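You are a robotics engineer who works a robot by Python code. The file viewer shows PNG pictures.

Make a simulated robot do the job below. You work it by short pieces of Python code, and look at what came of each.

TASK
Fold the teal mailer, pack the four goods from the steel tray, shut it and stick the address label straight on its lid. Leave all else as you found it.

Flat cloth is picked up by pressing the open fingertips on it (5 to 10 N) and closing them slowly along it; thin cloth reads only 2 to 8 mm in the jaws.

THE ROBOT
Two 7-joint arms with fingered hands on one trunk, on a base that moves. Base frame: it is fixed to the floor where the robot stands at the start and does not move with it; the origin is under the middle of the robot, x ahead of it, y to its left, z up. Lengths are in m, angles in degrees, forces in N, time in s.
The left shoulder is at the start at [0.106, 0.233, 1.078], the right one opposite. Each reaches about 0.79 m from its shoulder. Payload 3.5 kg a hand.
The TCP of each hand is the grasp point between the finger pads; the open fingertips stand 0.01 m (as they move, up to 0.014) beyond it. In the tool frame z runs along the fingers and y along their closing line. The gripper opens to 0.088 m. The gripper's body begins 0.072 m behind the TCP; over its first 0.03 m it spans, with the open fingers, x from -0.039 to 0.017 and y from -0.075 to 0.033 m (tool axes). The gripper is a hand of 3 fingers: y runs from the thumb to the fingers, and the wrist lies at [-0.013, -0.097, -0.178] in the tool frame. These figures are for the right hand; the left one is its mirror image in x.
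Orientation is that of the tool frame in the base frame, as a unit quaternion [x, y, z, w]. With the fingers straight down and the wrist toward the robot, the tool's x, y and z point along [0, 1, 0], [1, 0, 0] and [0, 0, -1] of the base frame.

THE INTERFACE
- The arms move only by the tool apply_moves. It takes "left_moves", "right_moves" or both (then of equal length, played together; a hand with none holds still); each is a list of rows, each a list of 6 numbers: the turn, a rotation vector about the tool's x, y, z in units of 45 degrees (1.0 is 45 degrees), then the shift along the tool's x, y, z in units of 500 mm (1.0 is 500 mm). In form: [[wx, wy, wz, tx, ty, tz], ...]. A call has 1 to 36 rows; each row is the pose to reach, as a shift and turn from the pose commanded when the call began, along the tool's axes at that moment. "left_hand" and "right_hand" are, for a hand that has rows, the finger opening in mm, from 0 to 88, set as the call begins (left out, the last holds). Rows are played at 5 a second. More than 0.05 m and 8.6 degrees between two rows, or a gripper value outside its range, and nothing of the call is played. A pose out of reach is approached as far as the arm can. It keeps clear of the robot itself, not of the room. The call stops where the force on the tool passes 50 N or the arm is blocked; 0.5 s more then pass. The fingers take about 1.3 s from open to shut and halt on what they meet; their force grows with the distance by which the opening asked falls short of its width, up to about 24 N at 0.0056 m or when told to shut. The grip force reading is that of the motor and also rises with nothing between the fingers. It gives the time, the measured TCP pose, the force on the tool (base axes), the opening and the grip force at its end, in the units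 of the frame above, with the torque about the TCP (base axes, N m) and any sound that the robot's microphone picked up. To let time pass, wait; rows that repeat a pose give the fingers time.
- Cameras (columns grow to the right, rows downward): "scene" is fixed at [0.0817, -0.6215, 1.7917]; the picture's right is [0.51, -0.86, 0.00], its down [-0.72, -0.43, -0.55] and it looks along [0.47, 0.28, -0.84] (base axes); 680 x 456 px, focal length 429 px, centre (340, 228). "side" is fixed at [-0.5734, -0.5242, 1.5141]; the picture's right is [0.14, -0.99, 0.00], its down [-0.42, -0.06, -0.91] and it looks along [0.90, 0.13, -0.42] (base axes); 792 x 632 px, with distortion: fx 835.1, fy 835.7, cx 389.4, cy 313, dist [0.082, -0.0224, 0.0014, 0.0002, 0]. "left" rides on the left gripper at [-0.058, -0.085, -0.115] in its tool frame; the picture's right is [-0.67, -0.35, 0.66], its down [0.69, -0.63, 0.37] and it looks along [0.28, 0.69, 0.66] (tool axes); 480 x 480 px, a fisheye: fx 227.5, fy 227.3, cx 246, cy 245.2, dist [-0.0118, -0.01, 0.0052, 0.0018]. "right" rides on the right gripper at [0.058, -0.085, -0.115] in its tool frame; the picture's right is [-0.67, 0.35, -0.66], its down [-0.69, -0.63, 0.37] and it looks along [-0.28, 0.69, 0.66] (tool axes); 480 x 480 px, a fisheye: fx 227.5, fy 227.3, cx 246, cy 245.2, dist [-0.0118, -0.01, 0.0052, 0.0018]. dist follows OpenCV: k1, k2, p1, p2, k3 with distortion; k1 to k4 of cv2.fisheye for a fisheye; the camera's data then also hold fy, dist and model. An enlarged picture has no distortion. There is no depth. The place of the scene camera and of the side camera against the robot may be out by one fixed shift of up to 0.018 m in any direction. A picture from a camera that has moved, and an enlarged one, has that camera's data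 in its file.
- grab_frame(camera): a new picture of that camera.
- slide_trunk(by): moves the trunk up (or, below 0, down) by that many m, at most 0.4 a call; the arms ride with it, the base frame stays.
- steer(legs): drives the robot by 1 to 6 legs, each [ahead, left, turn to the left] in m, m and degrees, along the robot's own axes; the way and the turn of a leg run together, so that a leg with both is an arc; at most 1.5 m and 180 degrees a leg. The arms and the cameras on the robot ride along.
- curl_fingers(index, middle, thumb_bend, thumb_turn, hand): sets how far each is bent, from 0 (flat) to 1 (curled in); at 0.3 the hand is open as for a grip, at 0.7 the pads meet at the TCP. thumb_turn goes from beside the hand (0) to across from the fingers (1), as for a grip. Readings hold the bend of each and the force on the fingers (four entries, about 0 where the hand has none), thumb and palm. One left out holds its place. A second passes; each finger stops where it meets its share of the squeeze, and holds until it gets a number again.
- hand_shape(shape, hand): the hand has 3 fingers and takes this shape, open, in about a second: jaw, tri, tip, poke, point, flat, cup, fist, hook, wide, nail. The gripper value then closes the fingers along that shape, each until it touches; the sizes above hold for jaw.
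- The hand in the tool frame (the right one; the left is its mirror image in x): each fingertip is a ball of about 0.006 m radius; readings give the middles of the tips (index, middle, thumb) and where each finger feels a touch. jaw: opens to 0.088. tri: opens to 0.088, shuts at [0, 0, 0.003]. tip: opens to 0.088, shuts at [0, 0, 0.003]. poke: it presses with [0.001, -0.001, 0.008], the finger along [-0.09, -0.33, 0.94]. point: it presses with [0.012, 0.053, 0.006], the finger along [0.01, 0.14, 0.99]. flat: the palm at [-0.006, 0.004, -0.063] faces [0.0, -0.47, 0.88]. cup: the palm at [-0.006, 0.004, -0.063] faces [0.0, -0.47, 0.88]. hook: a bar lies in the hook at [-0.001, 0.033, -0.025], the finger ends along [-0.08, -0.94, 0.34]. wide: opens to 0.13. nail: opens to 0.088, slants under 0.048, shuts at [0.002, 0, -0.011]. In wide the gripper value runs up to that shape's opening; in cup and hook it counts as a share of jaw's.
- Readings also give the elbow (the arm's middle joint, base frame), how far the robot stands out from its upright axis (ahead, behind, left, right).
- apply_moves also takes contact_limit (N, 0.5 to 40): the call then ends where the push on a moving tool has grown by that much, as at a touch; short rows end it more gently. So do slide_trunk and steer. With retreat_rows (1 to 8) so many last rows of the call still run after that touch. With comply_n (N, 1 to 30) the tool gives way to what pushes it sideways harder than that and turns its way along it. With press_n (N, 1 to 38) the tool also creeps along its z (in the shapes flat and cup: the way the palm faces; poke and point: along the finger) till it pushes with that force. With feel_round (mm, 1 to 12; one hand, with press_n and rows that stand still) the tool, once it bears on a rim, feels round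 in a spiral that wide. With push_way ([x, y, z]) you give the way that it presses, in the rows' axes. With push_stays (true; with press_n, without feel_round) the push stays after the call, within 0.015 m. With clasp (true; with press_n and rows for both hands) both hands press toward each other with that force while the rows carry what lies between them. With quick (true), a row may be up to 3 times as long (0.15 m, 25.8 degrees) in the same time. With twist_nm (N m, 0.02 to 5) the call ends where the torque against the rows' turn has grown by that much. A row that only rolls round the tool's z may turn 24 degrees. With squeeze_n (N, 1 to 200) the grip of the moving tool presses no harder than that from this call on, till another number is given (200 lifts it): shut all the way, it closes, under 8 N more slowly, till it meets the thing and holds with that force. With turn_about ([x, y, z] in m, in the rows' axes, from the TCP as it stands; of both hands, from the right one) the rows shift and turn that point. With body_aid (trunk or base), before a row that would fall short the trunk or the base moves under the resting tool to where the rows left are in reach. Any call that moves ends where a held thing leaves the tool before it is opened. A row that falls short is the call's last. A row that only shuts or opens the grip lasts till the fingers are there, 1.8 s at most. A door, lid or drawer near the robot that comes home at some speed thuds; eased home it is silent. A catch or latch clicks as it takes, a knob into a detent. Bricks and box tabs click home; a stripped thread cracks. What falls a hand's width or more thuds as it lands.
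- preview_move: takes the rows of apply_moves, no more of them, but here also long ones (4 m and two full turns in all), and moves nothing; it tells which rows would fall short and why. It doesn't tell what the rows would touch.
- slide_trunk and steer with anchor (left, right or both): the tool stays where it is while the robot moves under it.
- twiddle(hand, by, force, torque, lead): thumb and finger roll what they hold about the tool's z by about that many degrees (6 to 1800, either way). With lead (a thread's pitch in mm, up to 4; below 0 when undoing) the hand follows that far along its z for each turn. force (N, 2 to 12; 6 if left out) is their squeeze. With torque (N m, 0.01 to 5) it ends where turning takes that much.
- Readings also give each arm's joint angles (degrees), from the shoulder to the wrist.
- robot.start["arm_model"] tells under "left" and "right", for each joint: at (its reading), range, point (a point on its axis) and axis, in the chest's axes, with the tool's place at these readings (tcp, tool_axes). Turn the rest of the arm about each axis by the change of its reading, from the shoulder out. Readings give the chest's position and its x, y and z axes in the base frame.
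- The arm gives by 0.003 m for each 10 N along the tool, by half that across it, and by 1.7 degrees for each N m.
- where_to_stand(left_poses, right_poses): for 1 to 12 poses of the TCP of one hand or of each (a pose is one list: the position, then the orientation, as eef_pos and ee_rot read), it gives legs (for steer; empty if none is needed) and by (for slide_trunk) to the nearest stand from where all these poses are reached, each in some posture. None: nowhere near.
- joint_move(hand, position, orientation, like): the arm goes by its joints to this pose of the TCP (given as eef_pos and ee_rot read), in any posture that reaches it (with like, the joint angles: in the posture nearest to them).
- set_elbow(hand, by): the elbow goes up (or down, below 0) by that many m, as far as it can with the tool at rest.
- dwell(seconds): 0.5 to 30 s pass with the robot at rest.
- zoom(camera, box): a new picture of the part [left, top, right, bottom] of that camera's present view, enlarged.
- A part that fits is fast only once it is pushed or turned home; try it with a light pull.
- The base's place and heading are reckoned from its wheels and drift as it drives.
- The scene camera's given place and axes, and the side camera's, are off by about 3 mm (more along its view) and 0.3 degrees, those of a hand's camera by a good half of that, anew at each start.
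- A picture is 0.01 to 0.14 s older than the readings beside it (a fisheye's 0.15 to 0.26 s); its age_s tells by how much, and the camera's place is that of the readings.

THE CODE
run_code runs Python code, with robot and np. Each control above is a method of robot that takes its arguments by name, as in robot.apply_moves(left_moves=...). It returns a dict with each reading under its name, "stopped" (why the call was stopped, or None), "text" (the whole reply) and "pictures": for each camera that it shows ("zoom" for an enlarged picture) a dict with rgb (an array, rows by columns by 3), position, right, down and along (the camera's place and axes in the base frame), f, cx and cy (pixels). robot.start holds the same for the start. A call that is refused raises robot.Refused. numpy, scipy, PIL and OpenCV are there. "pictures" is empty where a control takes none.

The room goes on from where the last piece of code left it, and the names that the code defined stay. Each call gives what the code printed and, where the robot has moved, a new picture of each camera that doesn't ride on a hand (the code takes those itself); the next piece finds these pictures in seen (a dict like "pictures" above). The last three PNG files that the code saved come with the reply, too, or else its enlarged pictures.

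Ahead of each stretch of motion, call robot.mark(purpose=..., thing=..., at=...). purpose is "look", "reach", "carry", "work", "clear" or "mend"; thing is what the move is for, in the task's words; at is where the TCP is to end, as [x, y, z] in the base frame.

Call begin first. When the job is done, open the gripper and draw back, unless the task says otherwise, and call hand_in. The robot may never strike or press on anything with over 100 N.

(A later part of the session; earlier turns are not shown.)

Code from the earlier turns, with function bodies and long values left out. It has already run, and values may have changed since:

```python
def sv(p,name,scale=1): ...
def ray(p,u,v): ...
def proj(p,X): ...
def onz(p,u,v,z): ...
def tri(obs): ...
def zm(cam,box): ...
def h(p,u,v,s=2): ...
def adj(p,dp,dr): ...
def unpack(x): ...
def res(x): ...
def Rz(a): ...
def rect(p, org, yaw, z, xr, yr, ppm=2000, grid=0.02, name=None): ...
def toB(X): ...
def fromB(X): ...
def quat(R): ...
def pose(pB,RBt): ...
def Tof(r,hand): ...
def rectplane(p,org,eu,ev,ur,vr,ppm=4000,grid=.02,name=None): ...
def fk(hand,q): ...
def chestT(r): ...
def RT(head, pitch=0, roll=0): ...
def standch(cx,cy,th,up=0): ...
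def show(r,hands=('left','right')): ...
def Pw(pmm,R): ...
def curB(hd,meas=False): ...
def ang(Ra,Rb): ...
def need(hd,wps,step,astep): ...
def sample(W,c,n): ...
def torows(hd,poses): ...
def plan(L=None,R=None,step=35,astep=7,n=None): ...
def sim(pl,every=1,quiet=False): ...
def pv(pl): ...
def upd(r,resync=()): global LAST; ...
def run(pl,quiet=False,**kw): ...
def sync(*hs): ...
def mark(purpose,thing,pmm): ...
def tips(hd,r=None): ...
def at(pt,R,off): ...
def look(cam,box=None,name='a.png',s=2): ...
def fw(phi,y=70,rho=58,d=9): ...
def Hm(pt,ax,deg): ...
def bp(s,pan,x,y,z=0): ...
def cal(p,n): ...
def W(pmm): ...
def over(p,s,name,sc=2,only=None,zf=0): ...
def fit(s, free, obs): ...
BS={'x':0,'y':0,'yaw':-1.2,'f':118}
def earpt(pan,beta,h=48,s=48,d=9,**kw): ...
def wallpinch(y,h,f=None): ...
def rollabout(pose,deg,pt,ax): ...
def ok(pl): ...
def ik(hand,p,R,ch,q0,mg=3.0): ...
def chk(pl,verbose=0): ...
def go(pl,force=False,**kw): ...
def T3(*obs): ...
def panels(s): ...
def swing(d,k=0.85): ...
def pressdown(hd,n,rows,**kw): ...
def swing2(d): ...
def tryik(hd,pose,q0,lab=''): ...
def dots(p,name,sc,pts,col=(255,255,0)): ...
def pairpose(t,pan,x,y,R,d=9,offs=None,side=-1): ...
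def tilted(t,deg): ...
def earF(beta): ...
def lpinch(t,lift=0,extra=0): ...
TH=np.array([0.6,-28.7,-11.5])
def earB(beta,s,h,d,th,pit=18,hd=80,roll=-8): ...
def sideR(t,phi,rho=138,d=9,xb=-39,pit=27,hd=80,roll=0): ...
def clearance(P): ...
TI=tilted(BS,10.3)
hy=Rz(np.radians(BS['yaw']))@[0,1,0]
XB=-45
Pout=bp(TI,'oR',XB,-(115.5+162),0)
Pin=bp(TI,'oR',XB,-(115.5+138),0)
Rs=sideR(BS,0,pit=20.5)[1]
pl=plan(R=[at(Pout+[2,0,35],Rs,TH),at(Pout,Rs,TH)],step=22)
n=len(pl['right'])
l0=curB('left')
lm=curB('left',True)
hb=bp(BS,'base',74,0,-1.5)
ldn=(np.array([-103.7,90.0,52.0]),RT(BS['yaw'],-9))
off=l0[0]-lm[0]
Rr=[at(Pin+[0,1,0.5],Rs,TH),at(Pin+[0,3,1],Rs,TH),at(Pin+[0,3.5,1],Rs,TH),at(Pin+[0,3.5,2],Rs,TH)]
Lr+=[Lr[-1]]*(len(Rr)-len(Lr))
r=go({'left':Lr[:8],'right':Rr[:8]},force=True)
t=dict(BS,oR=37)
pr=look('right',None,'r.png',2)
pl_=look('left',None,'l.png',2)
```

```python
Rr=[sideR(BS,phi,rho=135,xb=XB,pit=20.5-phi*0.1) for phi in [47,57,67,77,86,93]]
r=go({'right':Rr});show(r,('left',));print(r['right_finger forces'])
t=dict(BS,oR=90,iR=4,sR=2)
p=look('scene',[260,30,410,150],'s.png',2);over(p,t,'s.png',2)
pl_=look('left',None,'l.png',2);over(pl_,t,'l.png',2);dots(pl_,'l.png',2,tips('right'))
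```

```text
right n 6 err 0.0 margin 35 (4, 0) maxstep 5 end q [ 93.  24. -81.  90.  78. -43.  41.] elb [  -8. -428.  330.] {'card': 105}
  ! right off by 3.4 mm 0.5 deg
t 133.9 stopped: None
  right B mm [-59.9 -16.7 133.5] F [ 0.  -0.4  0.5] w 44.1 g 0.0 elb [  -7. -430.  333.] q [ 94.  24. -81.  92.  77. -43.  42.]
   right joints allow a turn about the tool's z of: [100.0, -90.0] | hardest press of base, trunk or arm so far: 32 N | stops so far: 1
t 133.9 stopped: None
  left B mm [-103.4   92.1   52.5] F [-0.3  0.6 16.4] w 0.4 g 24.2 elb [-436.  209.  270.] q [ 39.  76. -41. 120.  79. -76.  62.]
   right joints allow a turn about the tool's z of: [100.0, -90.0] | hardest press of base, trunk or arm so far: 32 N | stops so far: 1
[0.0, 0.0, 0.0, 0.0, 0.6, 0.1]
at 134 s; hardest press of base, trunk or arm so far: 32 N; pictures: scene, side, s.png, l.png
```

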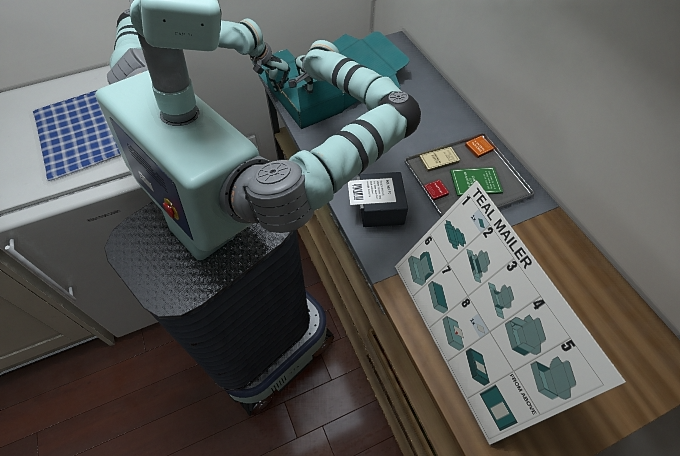

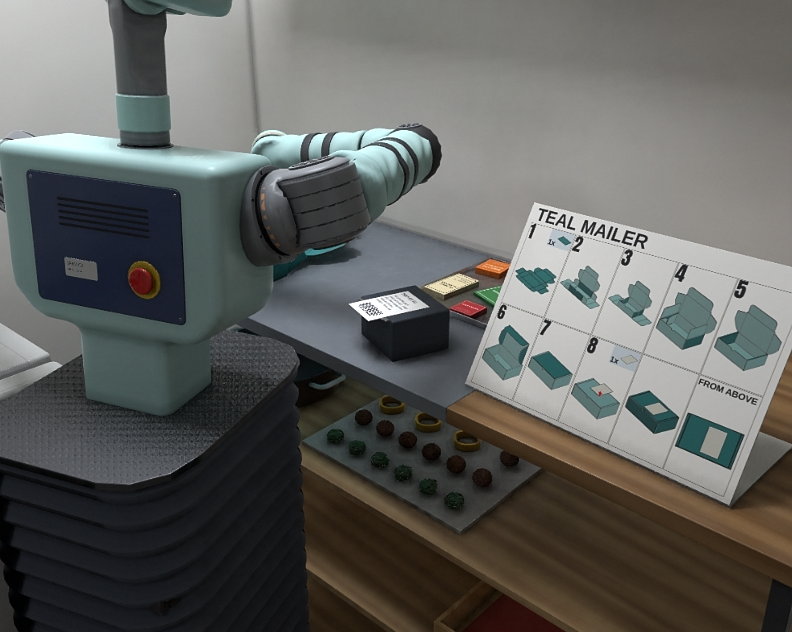

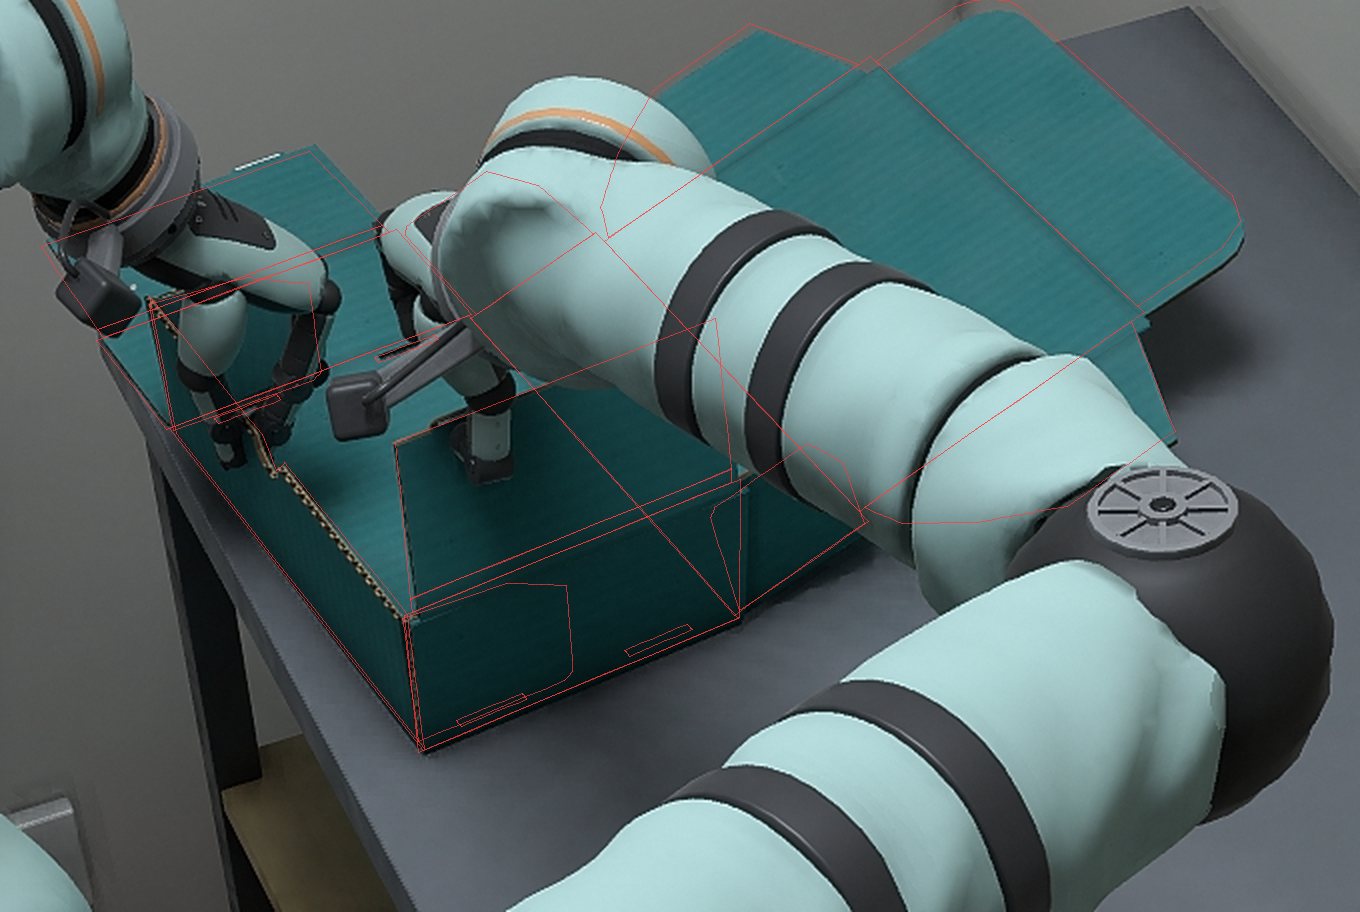

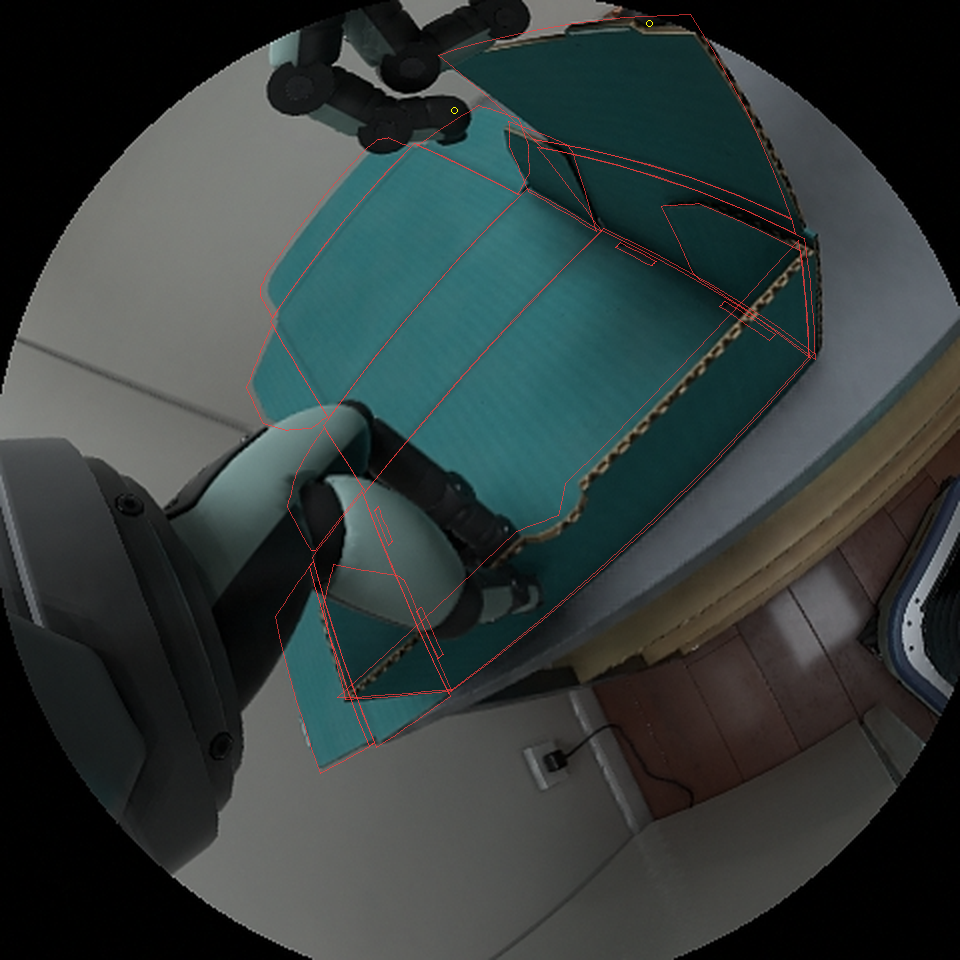

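```python
sync('right')
T=dict(BS);T.update(x=-35,y=-30,yaw=4,oR=42,ebR=85)
def earpinchR(t,th,roll,h=36,s=53):
    u=dict(t,b=th,ebR=90);return bp(u,'ebR',74+h,-(113+s),-1.5),RT(t['yaw']+90,0,roll)
ep=earpinchR(T,17,6);print(ep[0])
p0,R0=curB('right');t0=tips('right')[2]
Rw=[at(t0+[3,-28,2],R0,TH),at(t0+[8,-62,4],R0,TH),at(t0+[35,-95,12],RT(90,8,0),TH),(ep[0]+[-8,0,62],ep[1])]
pl=plan(R=Rw,step=24);n=len(pl['right'])
l0=curB('left');lm=curB('left',True)
rel=Rz(np.radians(-BS['yaw']))@(lm[0]-[BS['x'],BS['y'],0]);print(rel,l0[0]-lm[0],n)
lt=(np.array([T['x'],T['y'],0])+Rz(np.radians(T['yaw']))@rel,RT(T['yaw'],-9))
Lr=[l0]*3+plan(L=[(l0[0]+[0,-6,9],l0[1]),(lt[0]+[0,6,2],lt[1])],n=7)['left']+[(lt[0]+[0,0,-7],lt[1])]
while len(pl['right'])<len(Lr): pl['right'].append(pl['right'][-1])
pl=plan(R=Rw,n=len(Lr));pl['left']=Lr
for a,b_ in zip(pl['right'],Lr): print((a[0]+a[1]@TH).round(),b_[0].round())
mark('carry','teal mailer',lt[0])
r=go(pl)
r=robot.hand_shape(shape='jaw',hand='right');upd(r,('right',));show(r)
BS.update(T)
p=look('scene',[270,50,420,170],'s.png',2);over(p,BS,'s.png',2)
pr=look('right',None,'r.png',2);over(pr,BS,'r.png',2)
pl_=look('left',None,'l.png',2);over(pl_,BS,'l.png',2)
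```

```text
[  65.5874 -136.2422   62.7095]
[-71.3719  27.5146  52.5   ] [-0.3069 -2.1115 -7.    ] 9
[-59. -64. 140.] [-104.   90.   45.]
[-57. -82. 142.] [-104.   90.   45.]
[-54. -99. 143.] [-104.   90.   45.]
[ -48. -115.  145.] [-104.   81.   54.]
[ -37. -129.  148.] [-105.   67.   54.]
[ -25. -142.  151.] [-105.   54.   54.]
[  -8. -147.  148.] [-106.   40.   54.]
[   9. -151.  145.] [-107.   26.   54.]
[  26. -156.  142.] [-107.   12.   54.]
[  43. -160.  139.] [-108.   -2.   54.]
[  60. -165.  136.] [-108.   -8.   45.]
right n 11 err 0.0 margin 40 (4, 3) maxstep 9 end q [ 87.  37. -74.  78. 123. -61.  -4.] elb [   8. -504.  321.] {}
left n 11 err 0.0 margin 16 (4, 9) maxstep 3 end q [ 45.  65. -49. 128.  75. -90.  80.] elb [-390.  193.  232.] {}
  ! left off by 7.8 mm 0.6 deg
t 137.0 stopped: None
  right B mm [  58.6 -136.5  123.3] F [-0.2  0.7  0. ] w 44.2 g 0.1 elb [   9. -508.  330.] q [ 88.  38. -76.  80. 124. -59.  -4.]
  left B mm [-110.7   -5.    52.4] F [-1.3  6.8 18. ] w 0.4 g 24.0 elb [-391.  197.  237.] q [ 45.  66. -48. 130.  75. -91.  82.]
   left joints allow a turn about the tool's z of: [140.0, -50.0] | right joints allow a turn about the tool's z of: [150.0, -60.0] | hardest press of base, trunk or arm so far: 32 N | stops so far: 1
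t 137.9 stopped: None
  left B mm [-110.4   -5.1   52.2] F [-0.8  7.  19.6] w 0.4 g 23.9 elb [-389.  195.  238.] q [ 45.  66. -48. 130.  75. -91.  82.]
  right B mm [  59.1 -136.5  123.1] F [ 0.4  0.5 -0.5] w 81.6 g 0.0 elb [  10. -506.  327.] q [ 88.  38. -76.  79. 124. -59.  -4.]
   hardest press of base, trunk or arm so far: 32 N | stops so far: 1
at 138 s; hardest press of base, trunk or arm so far: 32 N; pictures: scene, side, s.png, r.png, l.png
```

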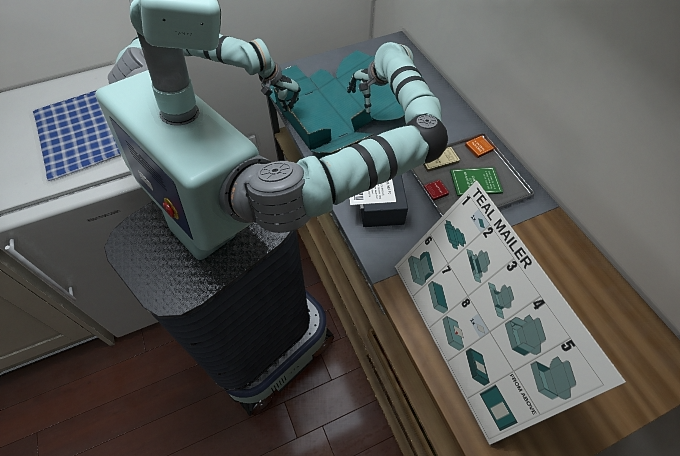

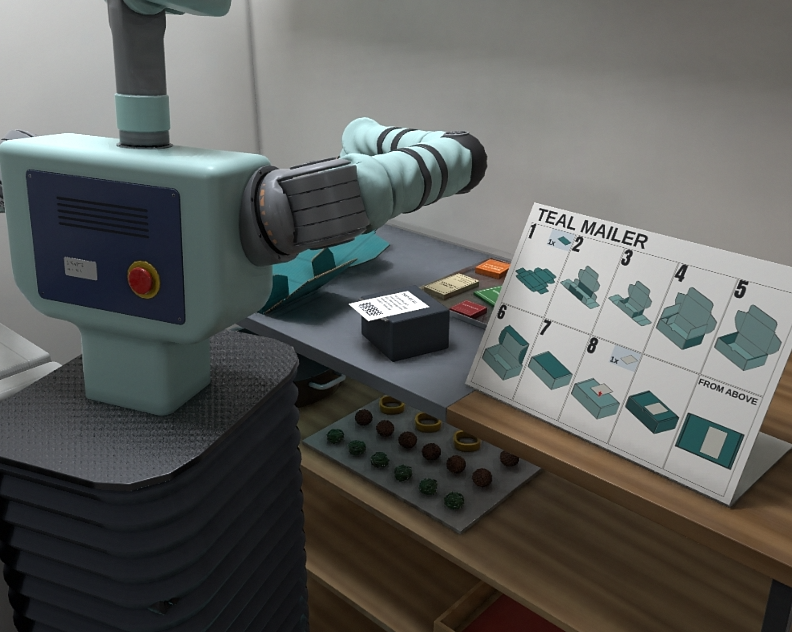

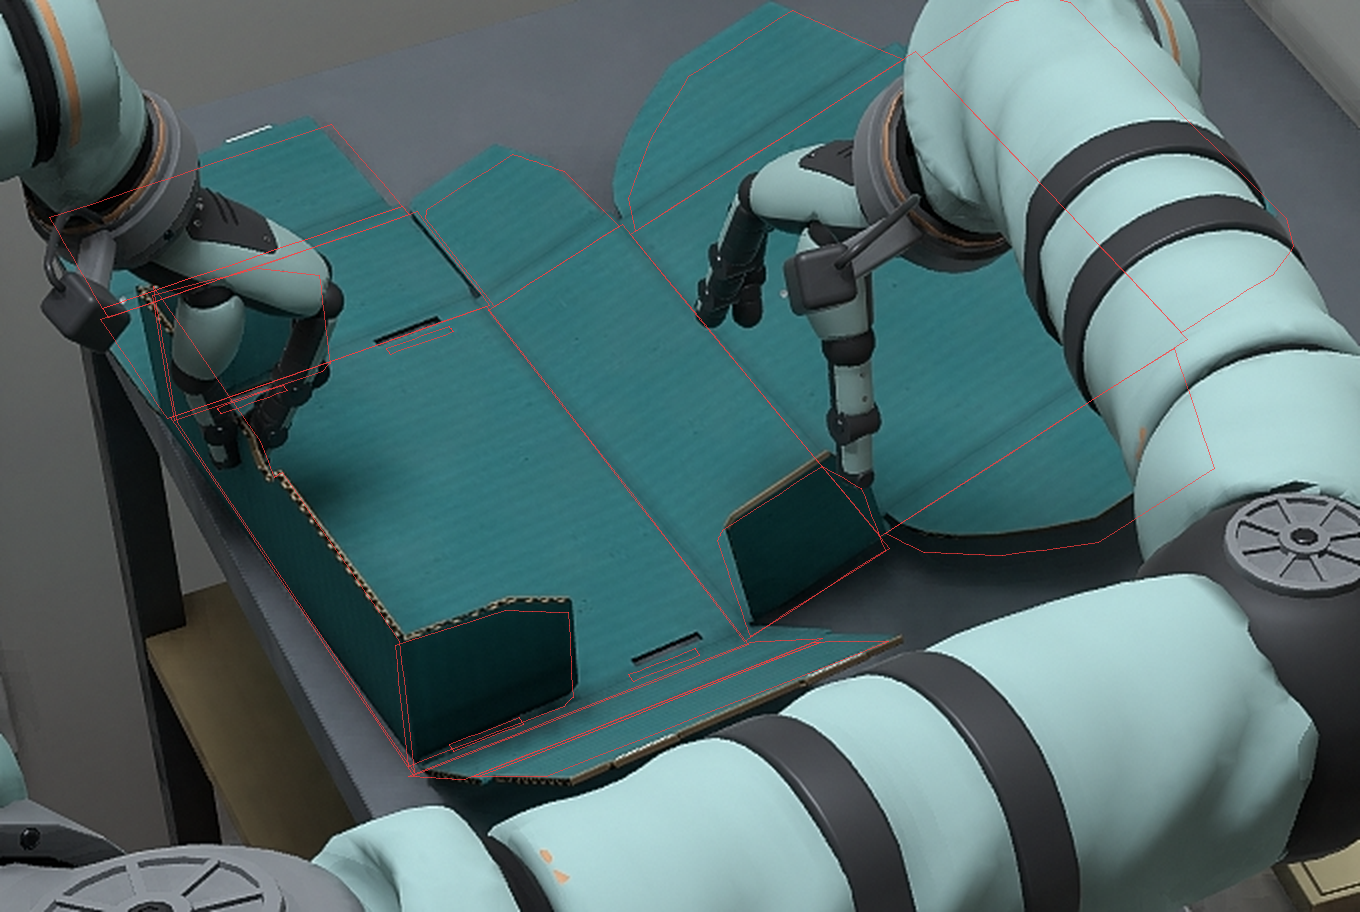

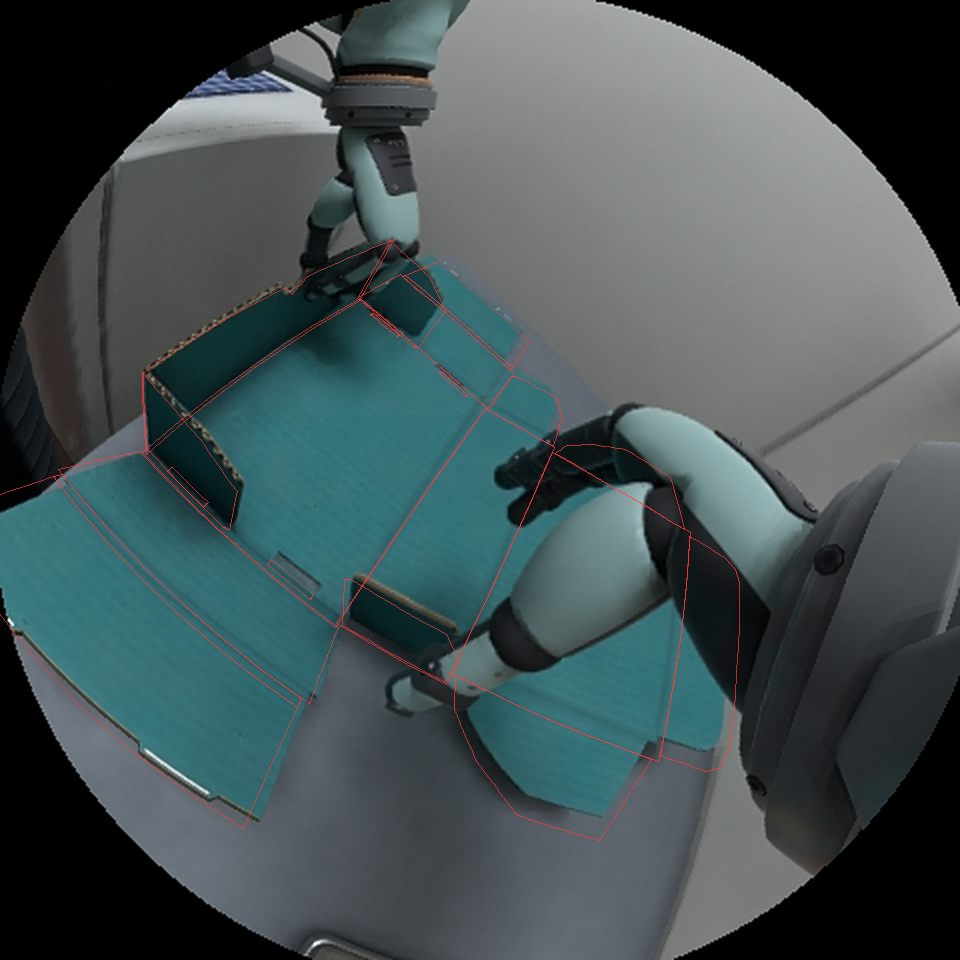

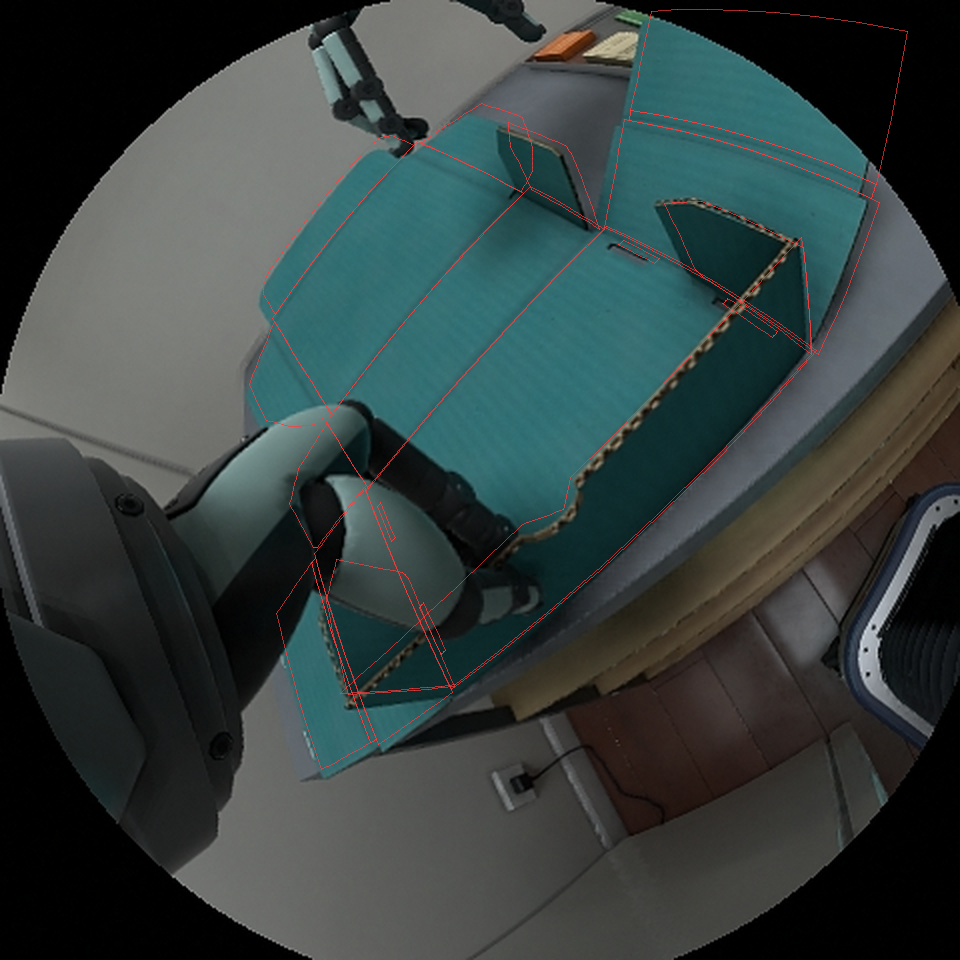

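```python
obs=[(p,2,'base',24,109.5,0,375,342),(p,2,'base',54,109.5,0,439,318),(p,2,'base',24,-109.5,0,633,662),(p,2,'base',54,-109.5,0,701,635),(p,2,'iL',68.5,260,0,310,116),(p,2,'iR',68.5,-260,0,900,636),(p,2,'iR',-69,-260,0,571,778),
(pr,2,'iR',68.5,-260,0,260,817),(pl_,2,'iL',-69,260,0,325,779),(pr,2,'base',24,-109.5,0,277,556),(pr,2,'base',54,-109.5,0,318,588),
(p,2,'f',-144.5,-113,-1.5,401,637),(pl_,2,'f',-144.5,-113,-1.5,795,242),(pl_,2,'f',-144.5,113,-1.5,350,707),(p,2,'ebR',125,-184,-1.5,827,454),(pl_,2,'ebR',125,-184,-1.5,499,128),(p,2,'ebR',81,-184,-1.5,731,520),(pr,2,'ebR',81,-184,-1.5,357,577),(p,2,'ebL',125,184,0,496,145),(p,2,'dL',261,166,0,771,2),(pr,2,'dR',261,-166,0,602,817)]
fit(BS,['x','y','yaw','f','b','lid','ebR','oR'],obs)
ep=earpinchR(BS,BS['b'],6);print(ep[0].round(1))
arc=[earpinchR(BS,th,6-21*(th-BS['b'])/(92-BS['b'])) for th in np.linspace(BS['b'],92,11)]
for a in arc: print(a[0].round(),end=' ')
pl=plan(R=[ep],step=22);pl['right']+=arc[1:];chk(pl,3)
```

```text
{'x': -35.3, 'y': -24.4, 'yaw': 5.7, 'f': 88.1, 'b': 17.3, 'lid': -2.9, 'ebR': 82.9, 'oR': 39.7} res [1.2 1.6 1.5 2.2 1.7 0.6 2.5 3.6 1.9 2.4 3.5 1.4 0.6 3.7 1.6 0.6 1.3 2.9 1.5 1.9 4.3]
[  68.1 -127.6   62.8]
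[  68. -128.   63.] [  60. -128.   65.] [  52. -129.   66.] [  43. -130.   65.] [  35. -131.   64.] [  27. -132.   62.] [  20. -132.   58.] [  13. -133.   54.] [   6. -134.   48.] [   0. -134.   42.] [  -4. -135.   36.]    0 [  62. -134.  103.] [ 86.  36. -76.  76. 123. -59.  -8.] [   7. -497.  314.]
   3 [  60. -128.   65.] [ 83.  33. -77.  74. 118. -55. -12.] [   4. -490.  292.]
   6 [  35. -131.   64.] [ 85.  37. -82.  87. 103. -48.   0.] [   7. -504.  305.]
   9 [  13. -133.   54.] [ 84.  38. -84.  96.  84. -46.  15.] [   7. -509.  304.]
   12 [  -4. -135.   36.] [ 80.  37. -84. 102.  67. -50.  28.] [   4. -511.  283.]
right n 13 err 0.0 margin 41 (5, 0) maxstep 6 end q [ 80.  37. -84. 102.  67. -50.  28.] elb [   4. -511.  283.] {'card': 118}
at 138 s; hardest press of base, trunk or arm so far: 32 N; pictures: none, as the robot has not moved
```

```python
def grip(hd,w,sq=None,n=1):
    kw={hd+'_moves':[[0]*6]*n,hd+'_hand':w}
    if sq: kw['squeeze_n']=sq
    r=robot.apply_moves(**kw);upd(r)
    print('t %.1f'%r['time'],hd,'w %.1f'%(r[hd+'_gripper_width']*1000),r[hd+'_finger forces'],r['stopped']);return r
mark('reach','teal mailer: back right ear',ep[0])
r=go(plan(R=[(ep[0]+[-2,-3,25],ep[1]),(ep[0]+[0,-2,0],ep[1])],step=16),right_hand=36)
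sync('right')
r=grip('right',0,12)
print(tips('right').round(1));show(r)
pr=look('right',None,'r.png',2);over(pr,BS,'r.png',2)
pl_=look('left',[200,20,380,160],'l.png',1.5)
```

```text
right n 4 err 0.0 margin 40 (5, 0) maxstep 4 end q [ 82.  32. -76.  70. 123. -58. -15.] elb [   2. -485.  287.] {}
t 139.3 stopped: None
  right B mm [  67.9 -129.4   63.7] F [0.  0.6 0. ] w 32.1 g 0.1 elb [   5. -489.  288.] q [ 83.  33. -77.  72. 123. -57. -14.]
   right joints allow a turn about the tool's z of: [160.0, -40.0] | hardest press of base, trunk or arm so far: 32 N | stops so far: 1
t 141.0 right w 0.0 [7.8, 0.4, 0.0, 0.0, 8.4, 0.0] None
[[  62.5 -128.3   61.5]
 [  76.9 -124.7   60.7]
 [  69.2 -137.    60.7]]
t 141.0 stopped: None
  left B mm [-110.3   -5.2   52.2] F [-1.3  7.1 19.4] w 0.4 g 23.8 elb [-391.  195.  238.] q [ 46.  66. -48. 130.  75. -91.  82.]
  right B mm [  67.9 -129.6   63.9] F [-1.3 -0.2 -0.2] w 0.0 g 11.8 elb [   8. -490.  292.] q [ 83.  34. -77.  72. 122. -57. -14.]
   right joints allow a turn about the tool's z of: [160.0, -40.0] | hardest press of base, trunk or arm so far: 32 N | stops so far: 1
at 141 s; hardest press of base, trunk or arm so far: 32 N; pictures: scene, side, r.png, l.png
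```

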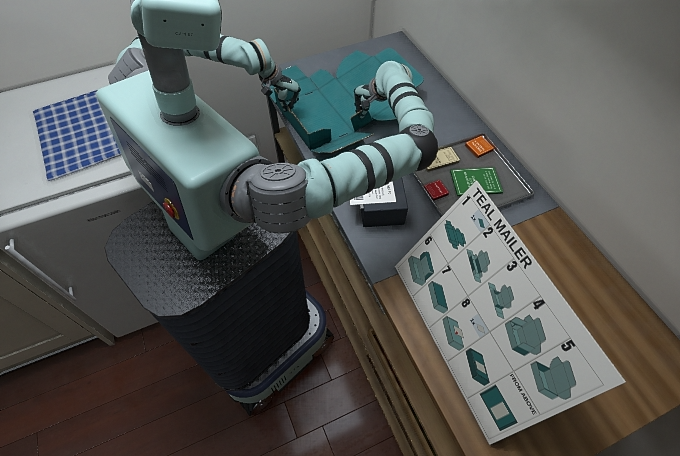

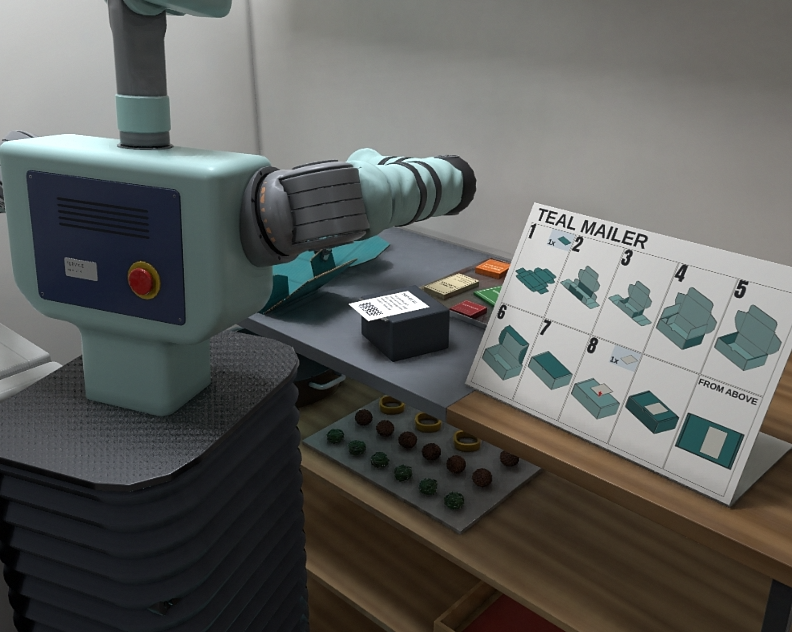

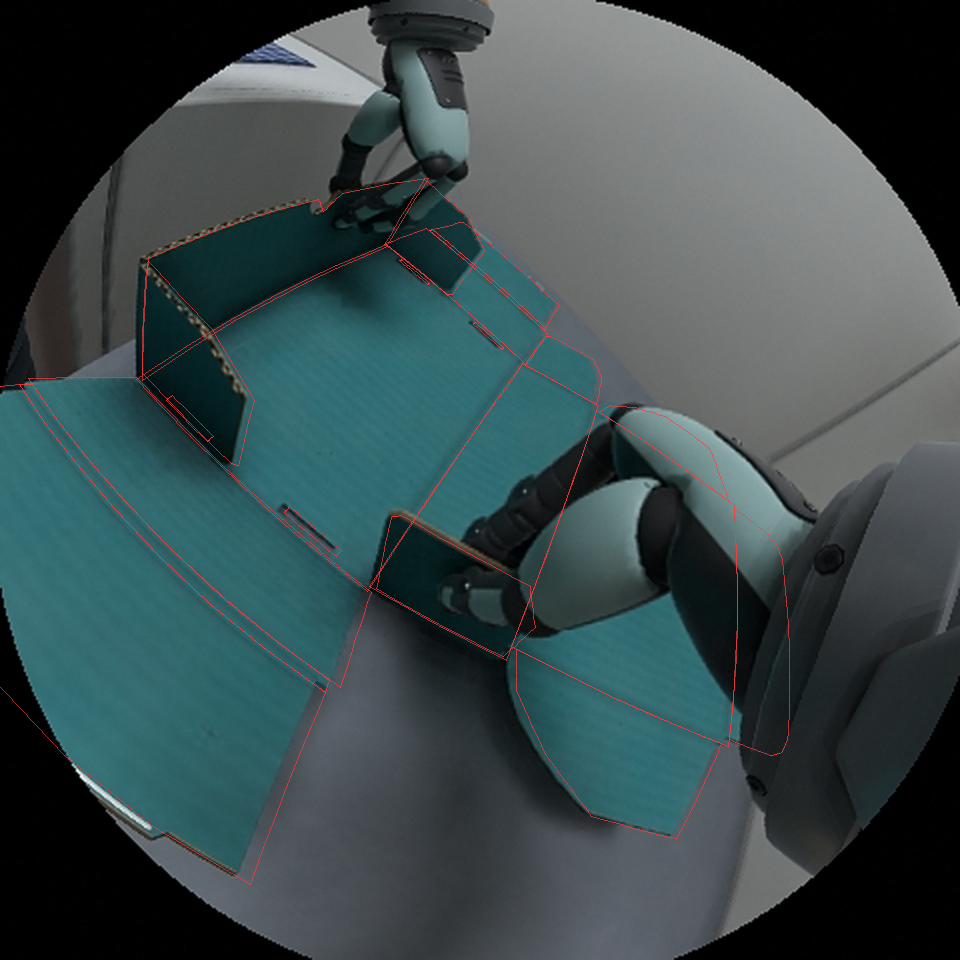

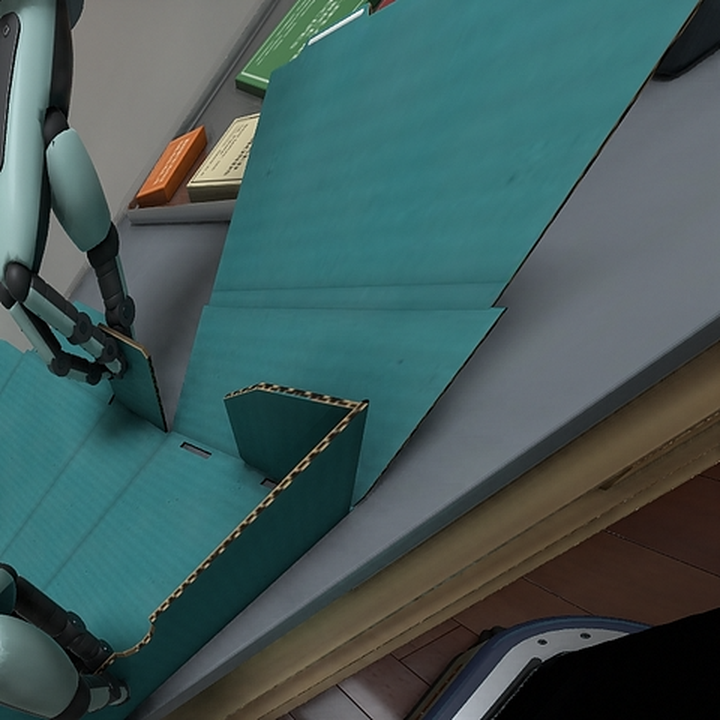

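```python
hb=bp(BS,'base',74,0,-1.5);hy=Rz(np.radians(BS['yaw']))@[0,1,0]
p0,R0=curB('right');piv=p0+R0@[2,0,3];b0=BS['b']
def raiseR(th,bias):
    k=(th-b0)/(92-b0)
    P=rollabout((piv,R0),-(th-b0),hb,hy)[0];v=P-hb;v-=hy*(v@hy);P=P-v/np.linalg.norm(v)*bias+hy*4*min(1,3*k)
    return at(P,rollabout((piv,R0),-21*k,hb,hy)[1],[2,0,3])
rows=[raiseR(th,min(2.0,(th-b0)/12)) for th in [24,32,40,48,56,64,72,80,86,91]]
mark('work','teal mailer: raise the back wall',rows[-1][0])
r=go({'right':rows[:5]});show(r,('left',));print(r['right_finger forces'])
t=dict(BS,b=56,ebR=90)
p=look('scene',[270,30,420,170],'s.png',1.5);over(p,t,'s.png',1.5)
pr=look('right',None,'r.png',2);over(pr,t,'r.png',2)
pl_=look('left',None,'l.png',2);over(pl_,t,'l.png',2)
```

```text
right n 5 err 0.0 margin 45 (5, 0) maxstep 7 end q [ 86.  37. -84.  90.  96. -45.   5.] elb [   7. -503.  309.] {}
  ! right off by 4.3 mm 0.3 deg
t 142.5 stopped: None
  right B mm [  28.3 -131.2   63. ] F [ 2.2 -1.4  6.8] w 0.0 g 11.8 elb [  10. -503.  321.] q [ 88.  38. -86.  91.  96. -43.   6.]
   right joints allow a turn about the tool's z of: [110.0, -90.0] | hardest press of base, trunk or arm so far: 32 N | stops so far: 1
t 142.5 stopped: None
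  left B mm [-110.5   -5.4   52.2] F [-1.5  7.9 19.6] w 0.4 g 24.0 elb [-387.  194.  241.] q [ 45.  66. -48. 130.  75. -91.  82.]
   right joints allow a turn about the tool's z of: [110.0, -90.0] | hardest press of base, trunk or arm so far: 32 N | stops so far: 1
[11.5, 1.9, 0.0, 0.0, 14.5, 0.0]
at 143 s; hardest press of base, trunk or arm so far: 32 N; pictures: scene, side, s.png, r.png, l.png
```

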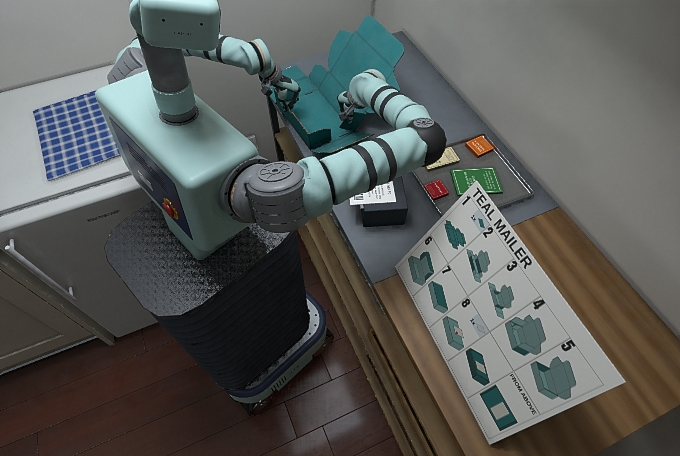

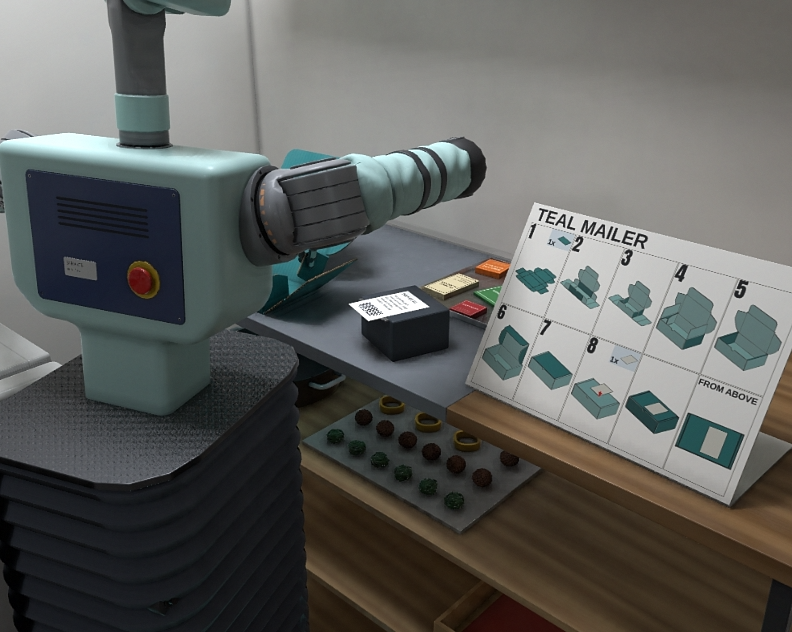

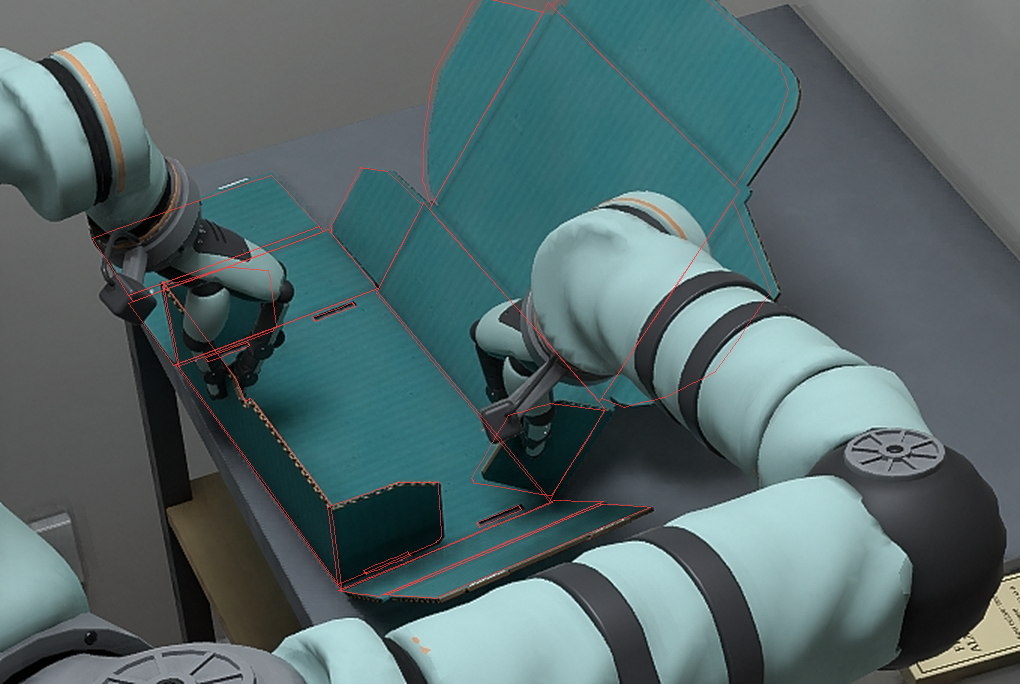

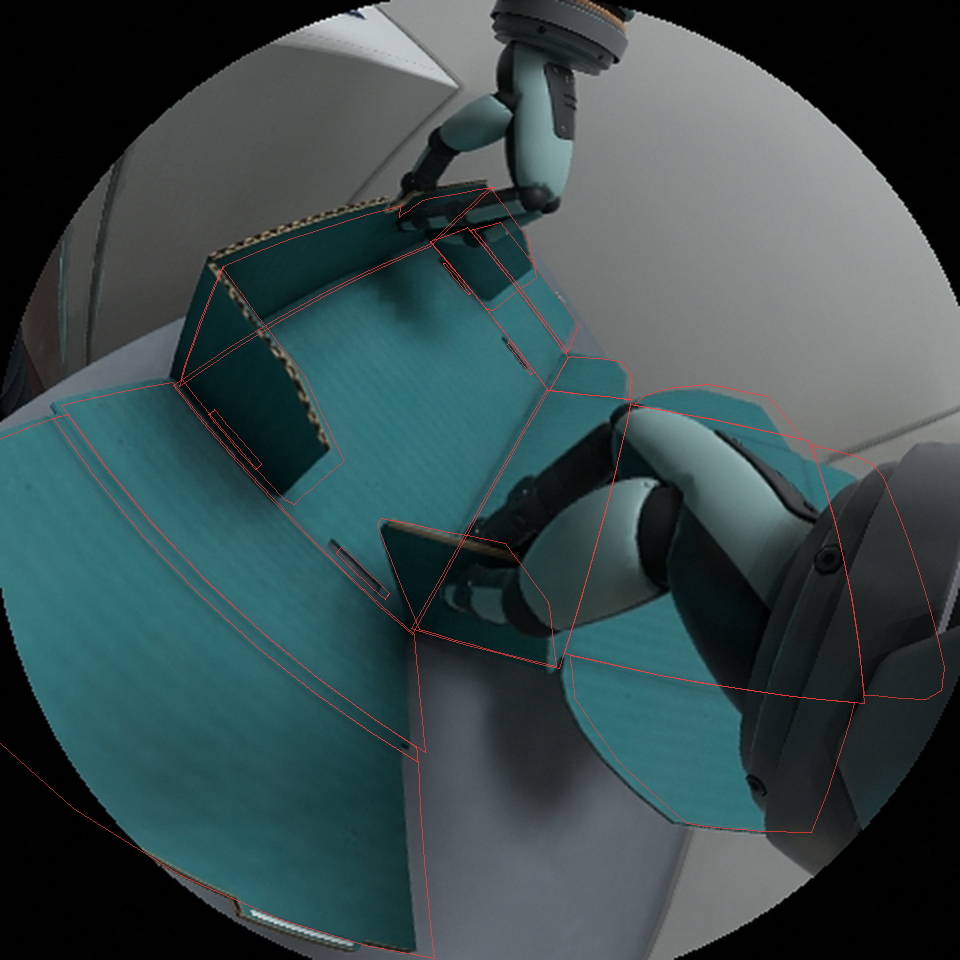

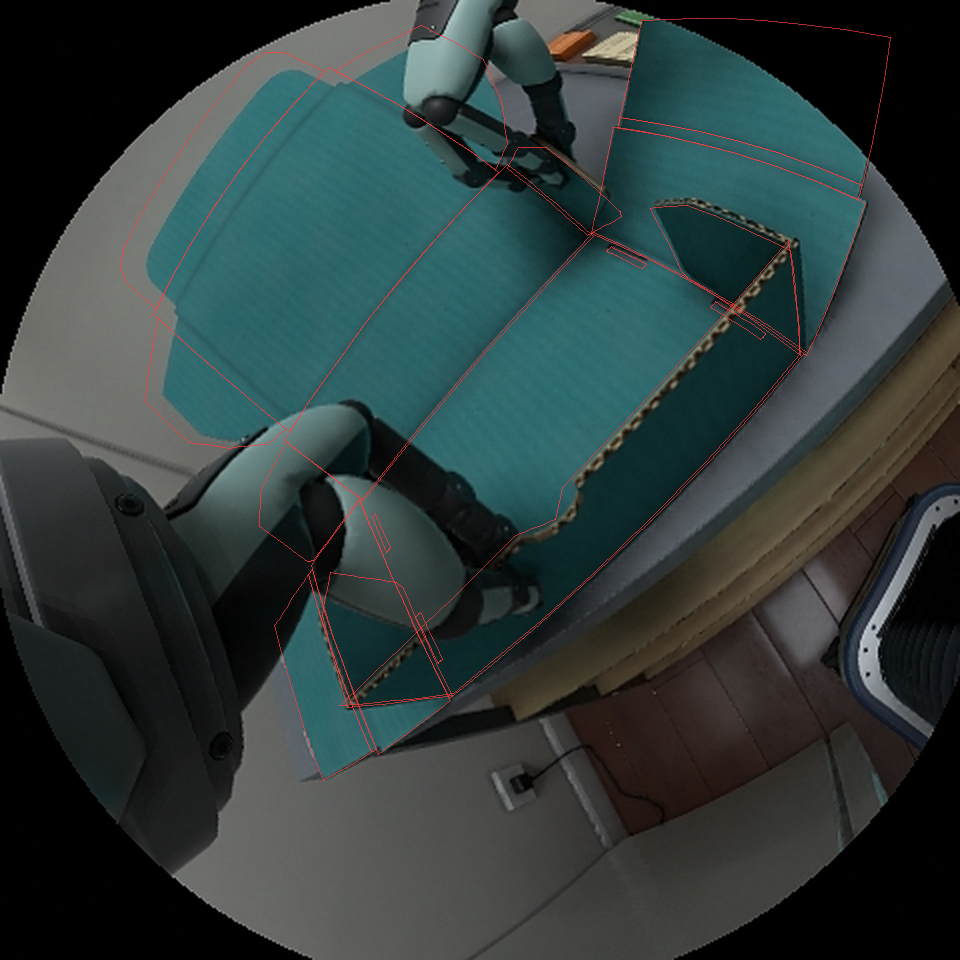

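```python
rows=[raiseR(th,2.0) for th in [64,72,80,87,93]]
r=go({'right':rows});show(r,('left',));print(r['right_finger forces'])
t=dict(BS,b=90,ebR=90)
p=look('scene',[270,20,420,170],'s.png',1.5);over(p,t,'s.png',1.5)
pr=look('right',None,'r.png',2);over(pr,t,'r.png',2)
pl_=look('left',None,'l.png',2);over(pl_,t,'l.png',2)
```

```text
right n 5 err 0.0 margin 43 (4, 4) maxstep 7 end q [ 83.  36. -87. 101.  66. -47.  29.] elb [   5. -506.  292.] {'card': 124}
  ! right off by 2.7 mm 0.1 deg
t 143.8 stopped: None
  right B mm [  -2.2 -133.    36.5] F [-0.7 -1.5  6.4] w 0.0 g 12.1 elb [  12. -508.  299.] q [ 84.  37. -88. 102.  65. -46.  31.]
   right joints allow a turn about the tool's z of: [120.0, -10.0] | hardest press of base, trunk or arm so far: 32 N | stops so far: 1
t 143.8 stopped: None
  left B mm [-110.7   -5.5   52.2] F [-1.5  6.3 18.8] w 0.4 g 24.2 elb [-387.  194.  241.] q [ 45.  66. -48. 130.  75. -91.  82.]
   right joints allow a turn about the tool's z of: [120.0, -10.0] | hardest press of base, trunk or arm so far: 32 N | stops so far: 1
[11.4, 1.2, 0.0, 0.0, 14.1, 0.0]
at 144 s; hardest press of base, trunk or arm so far: 32 N; pictures: scene, side, s.png, r.png, l.png
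```

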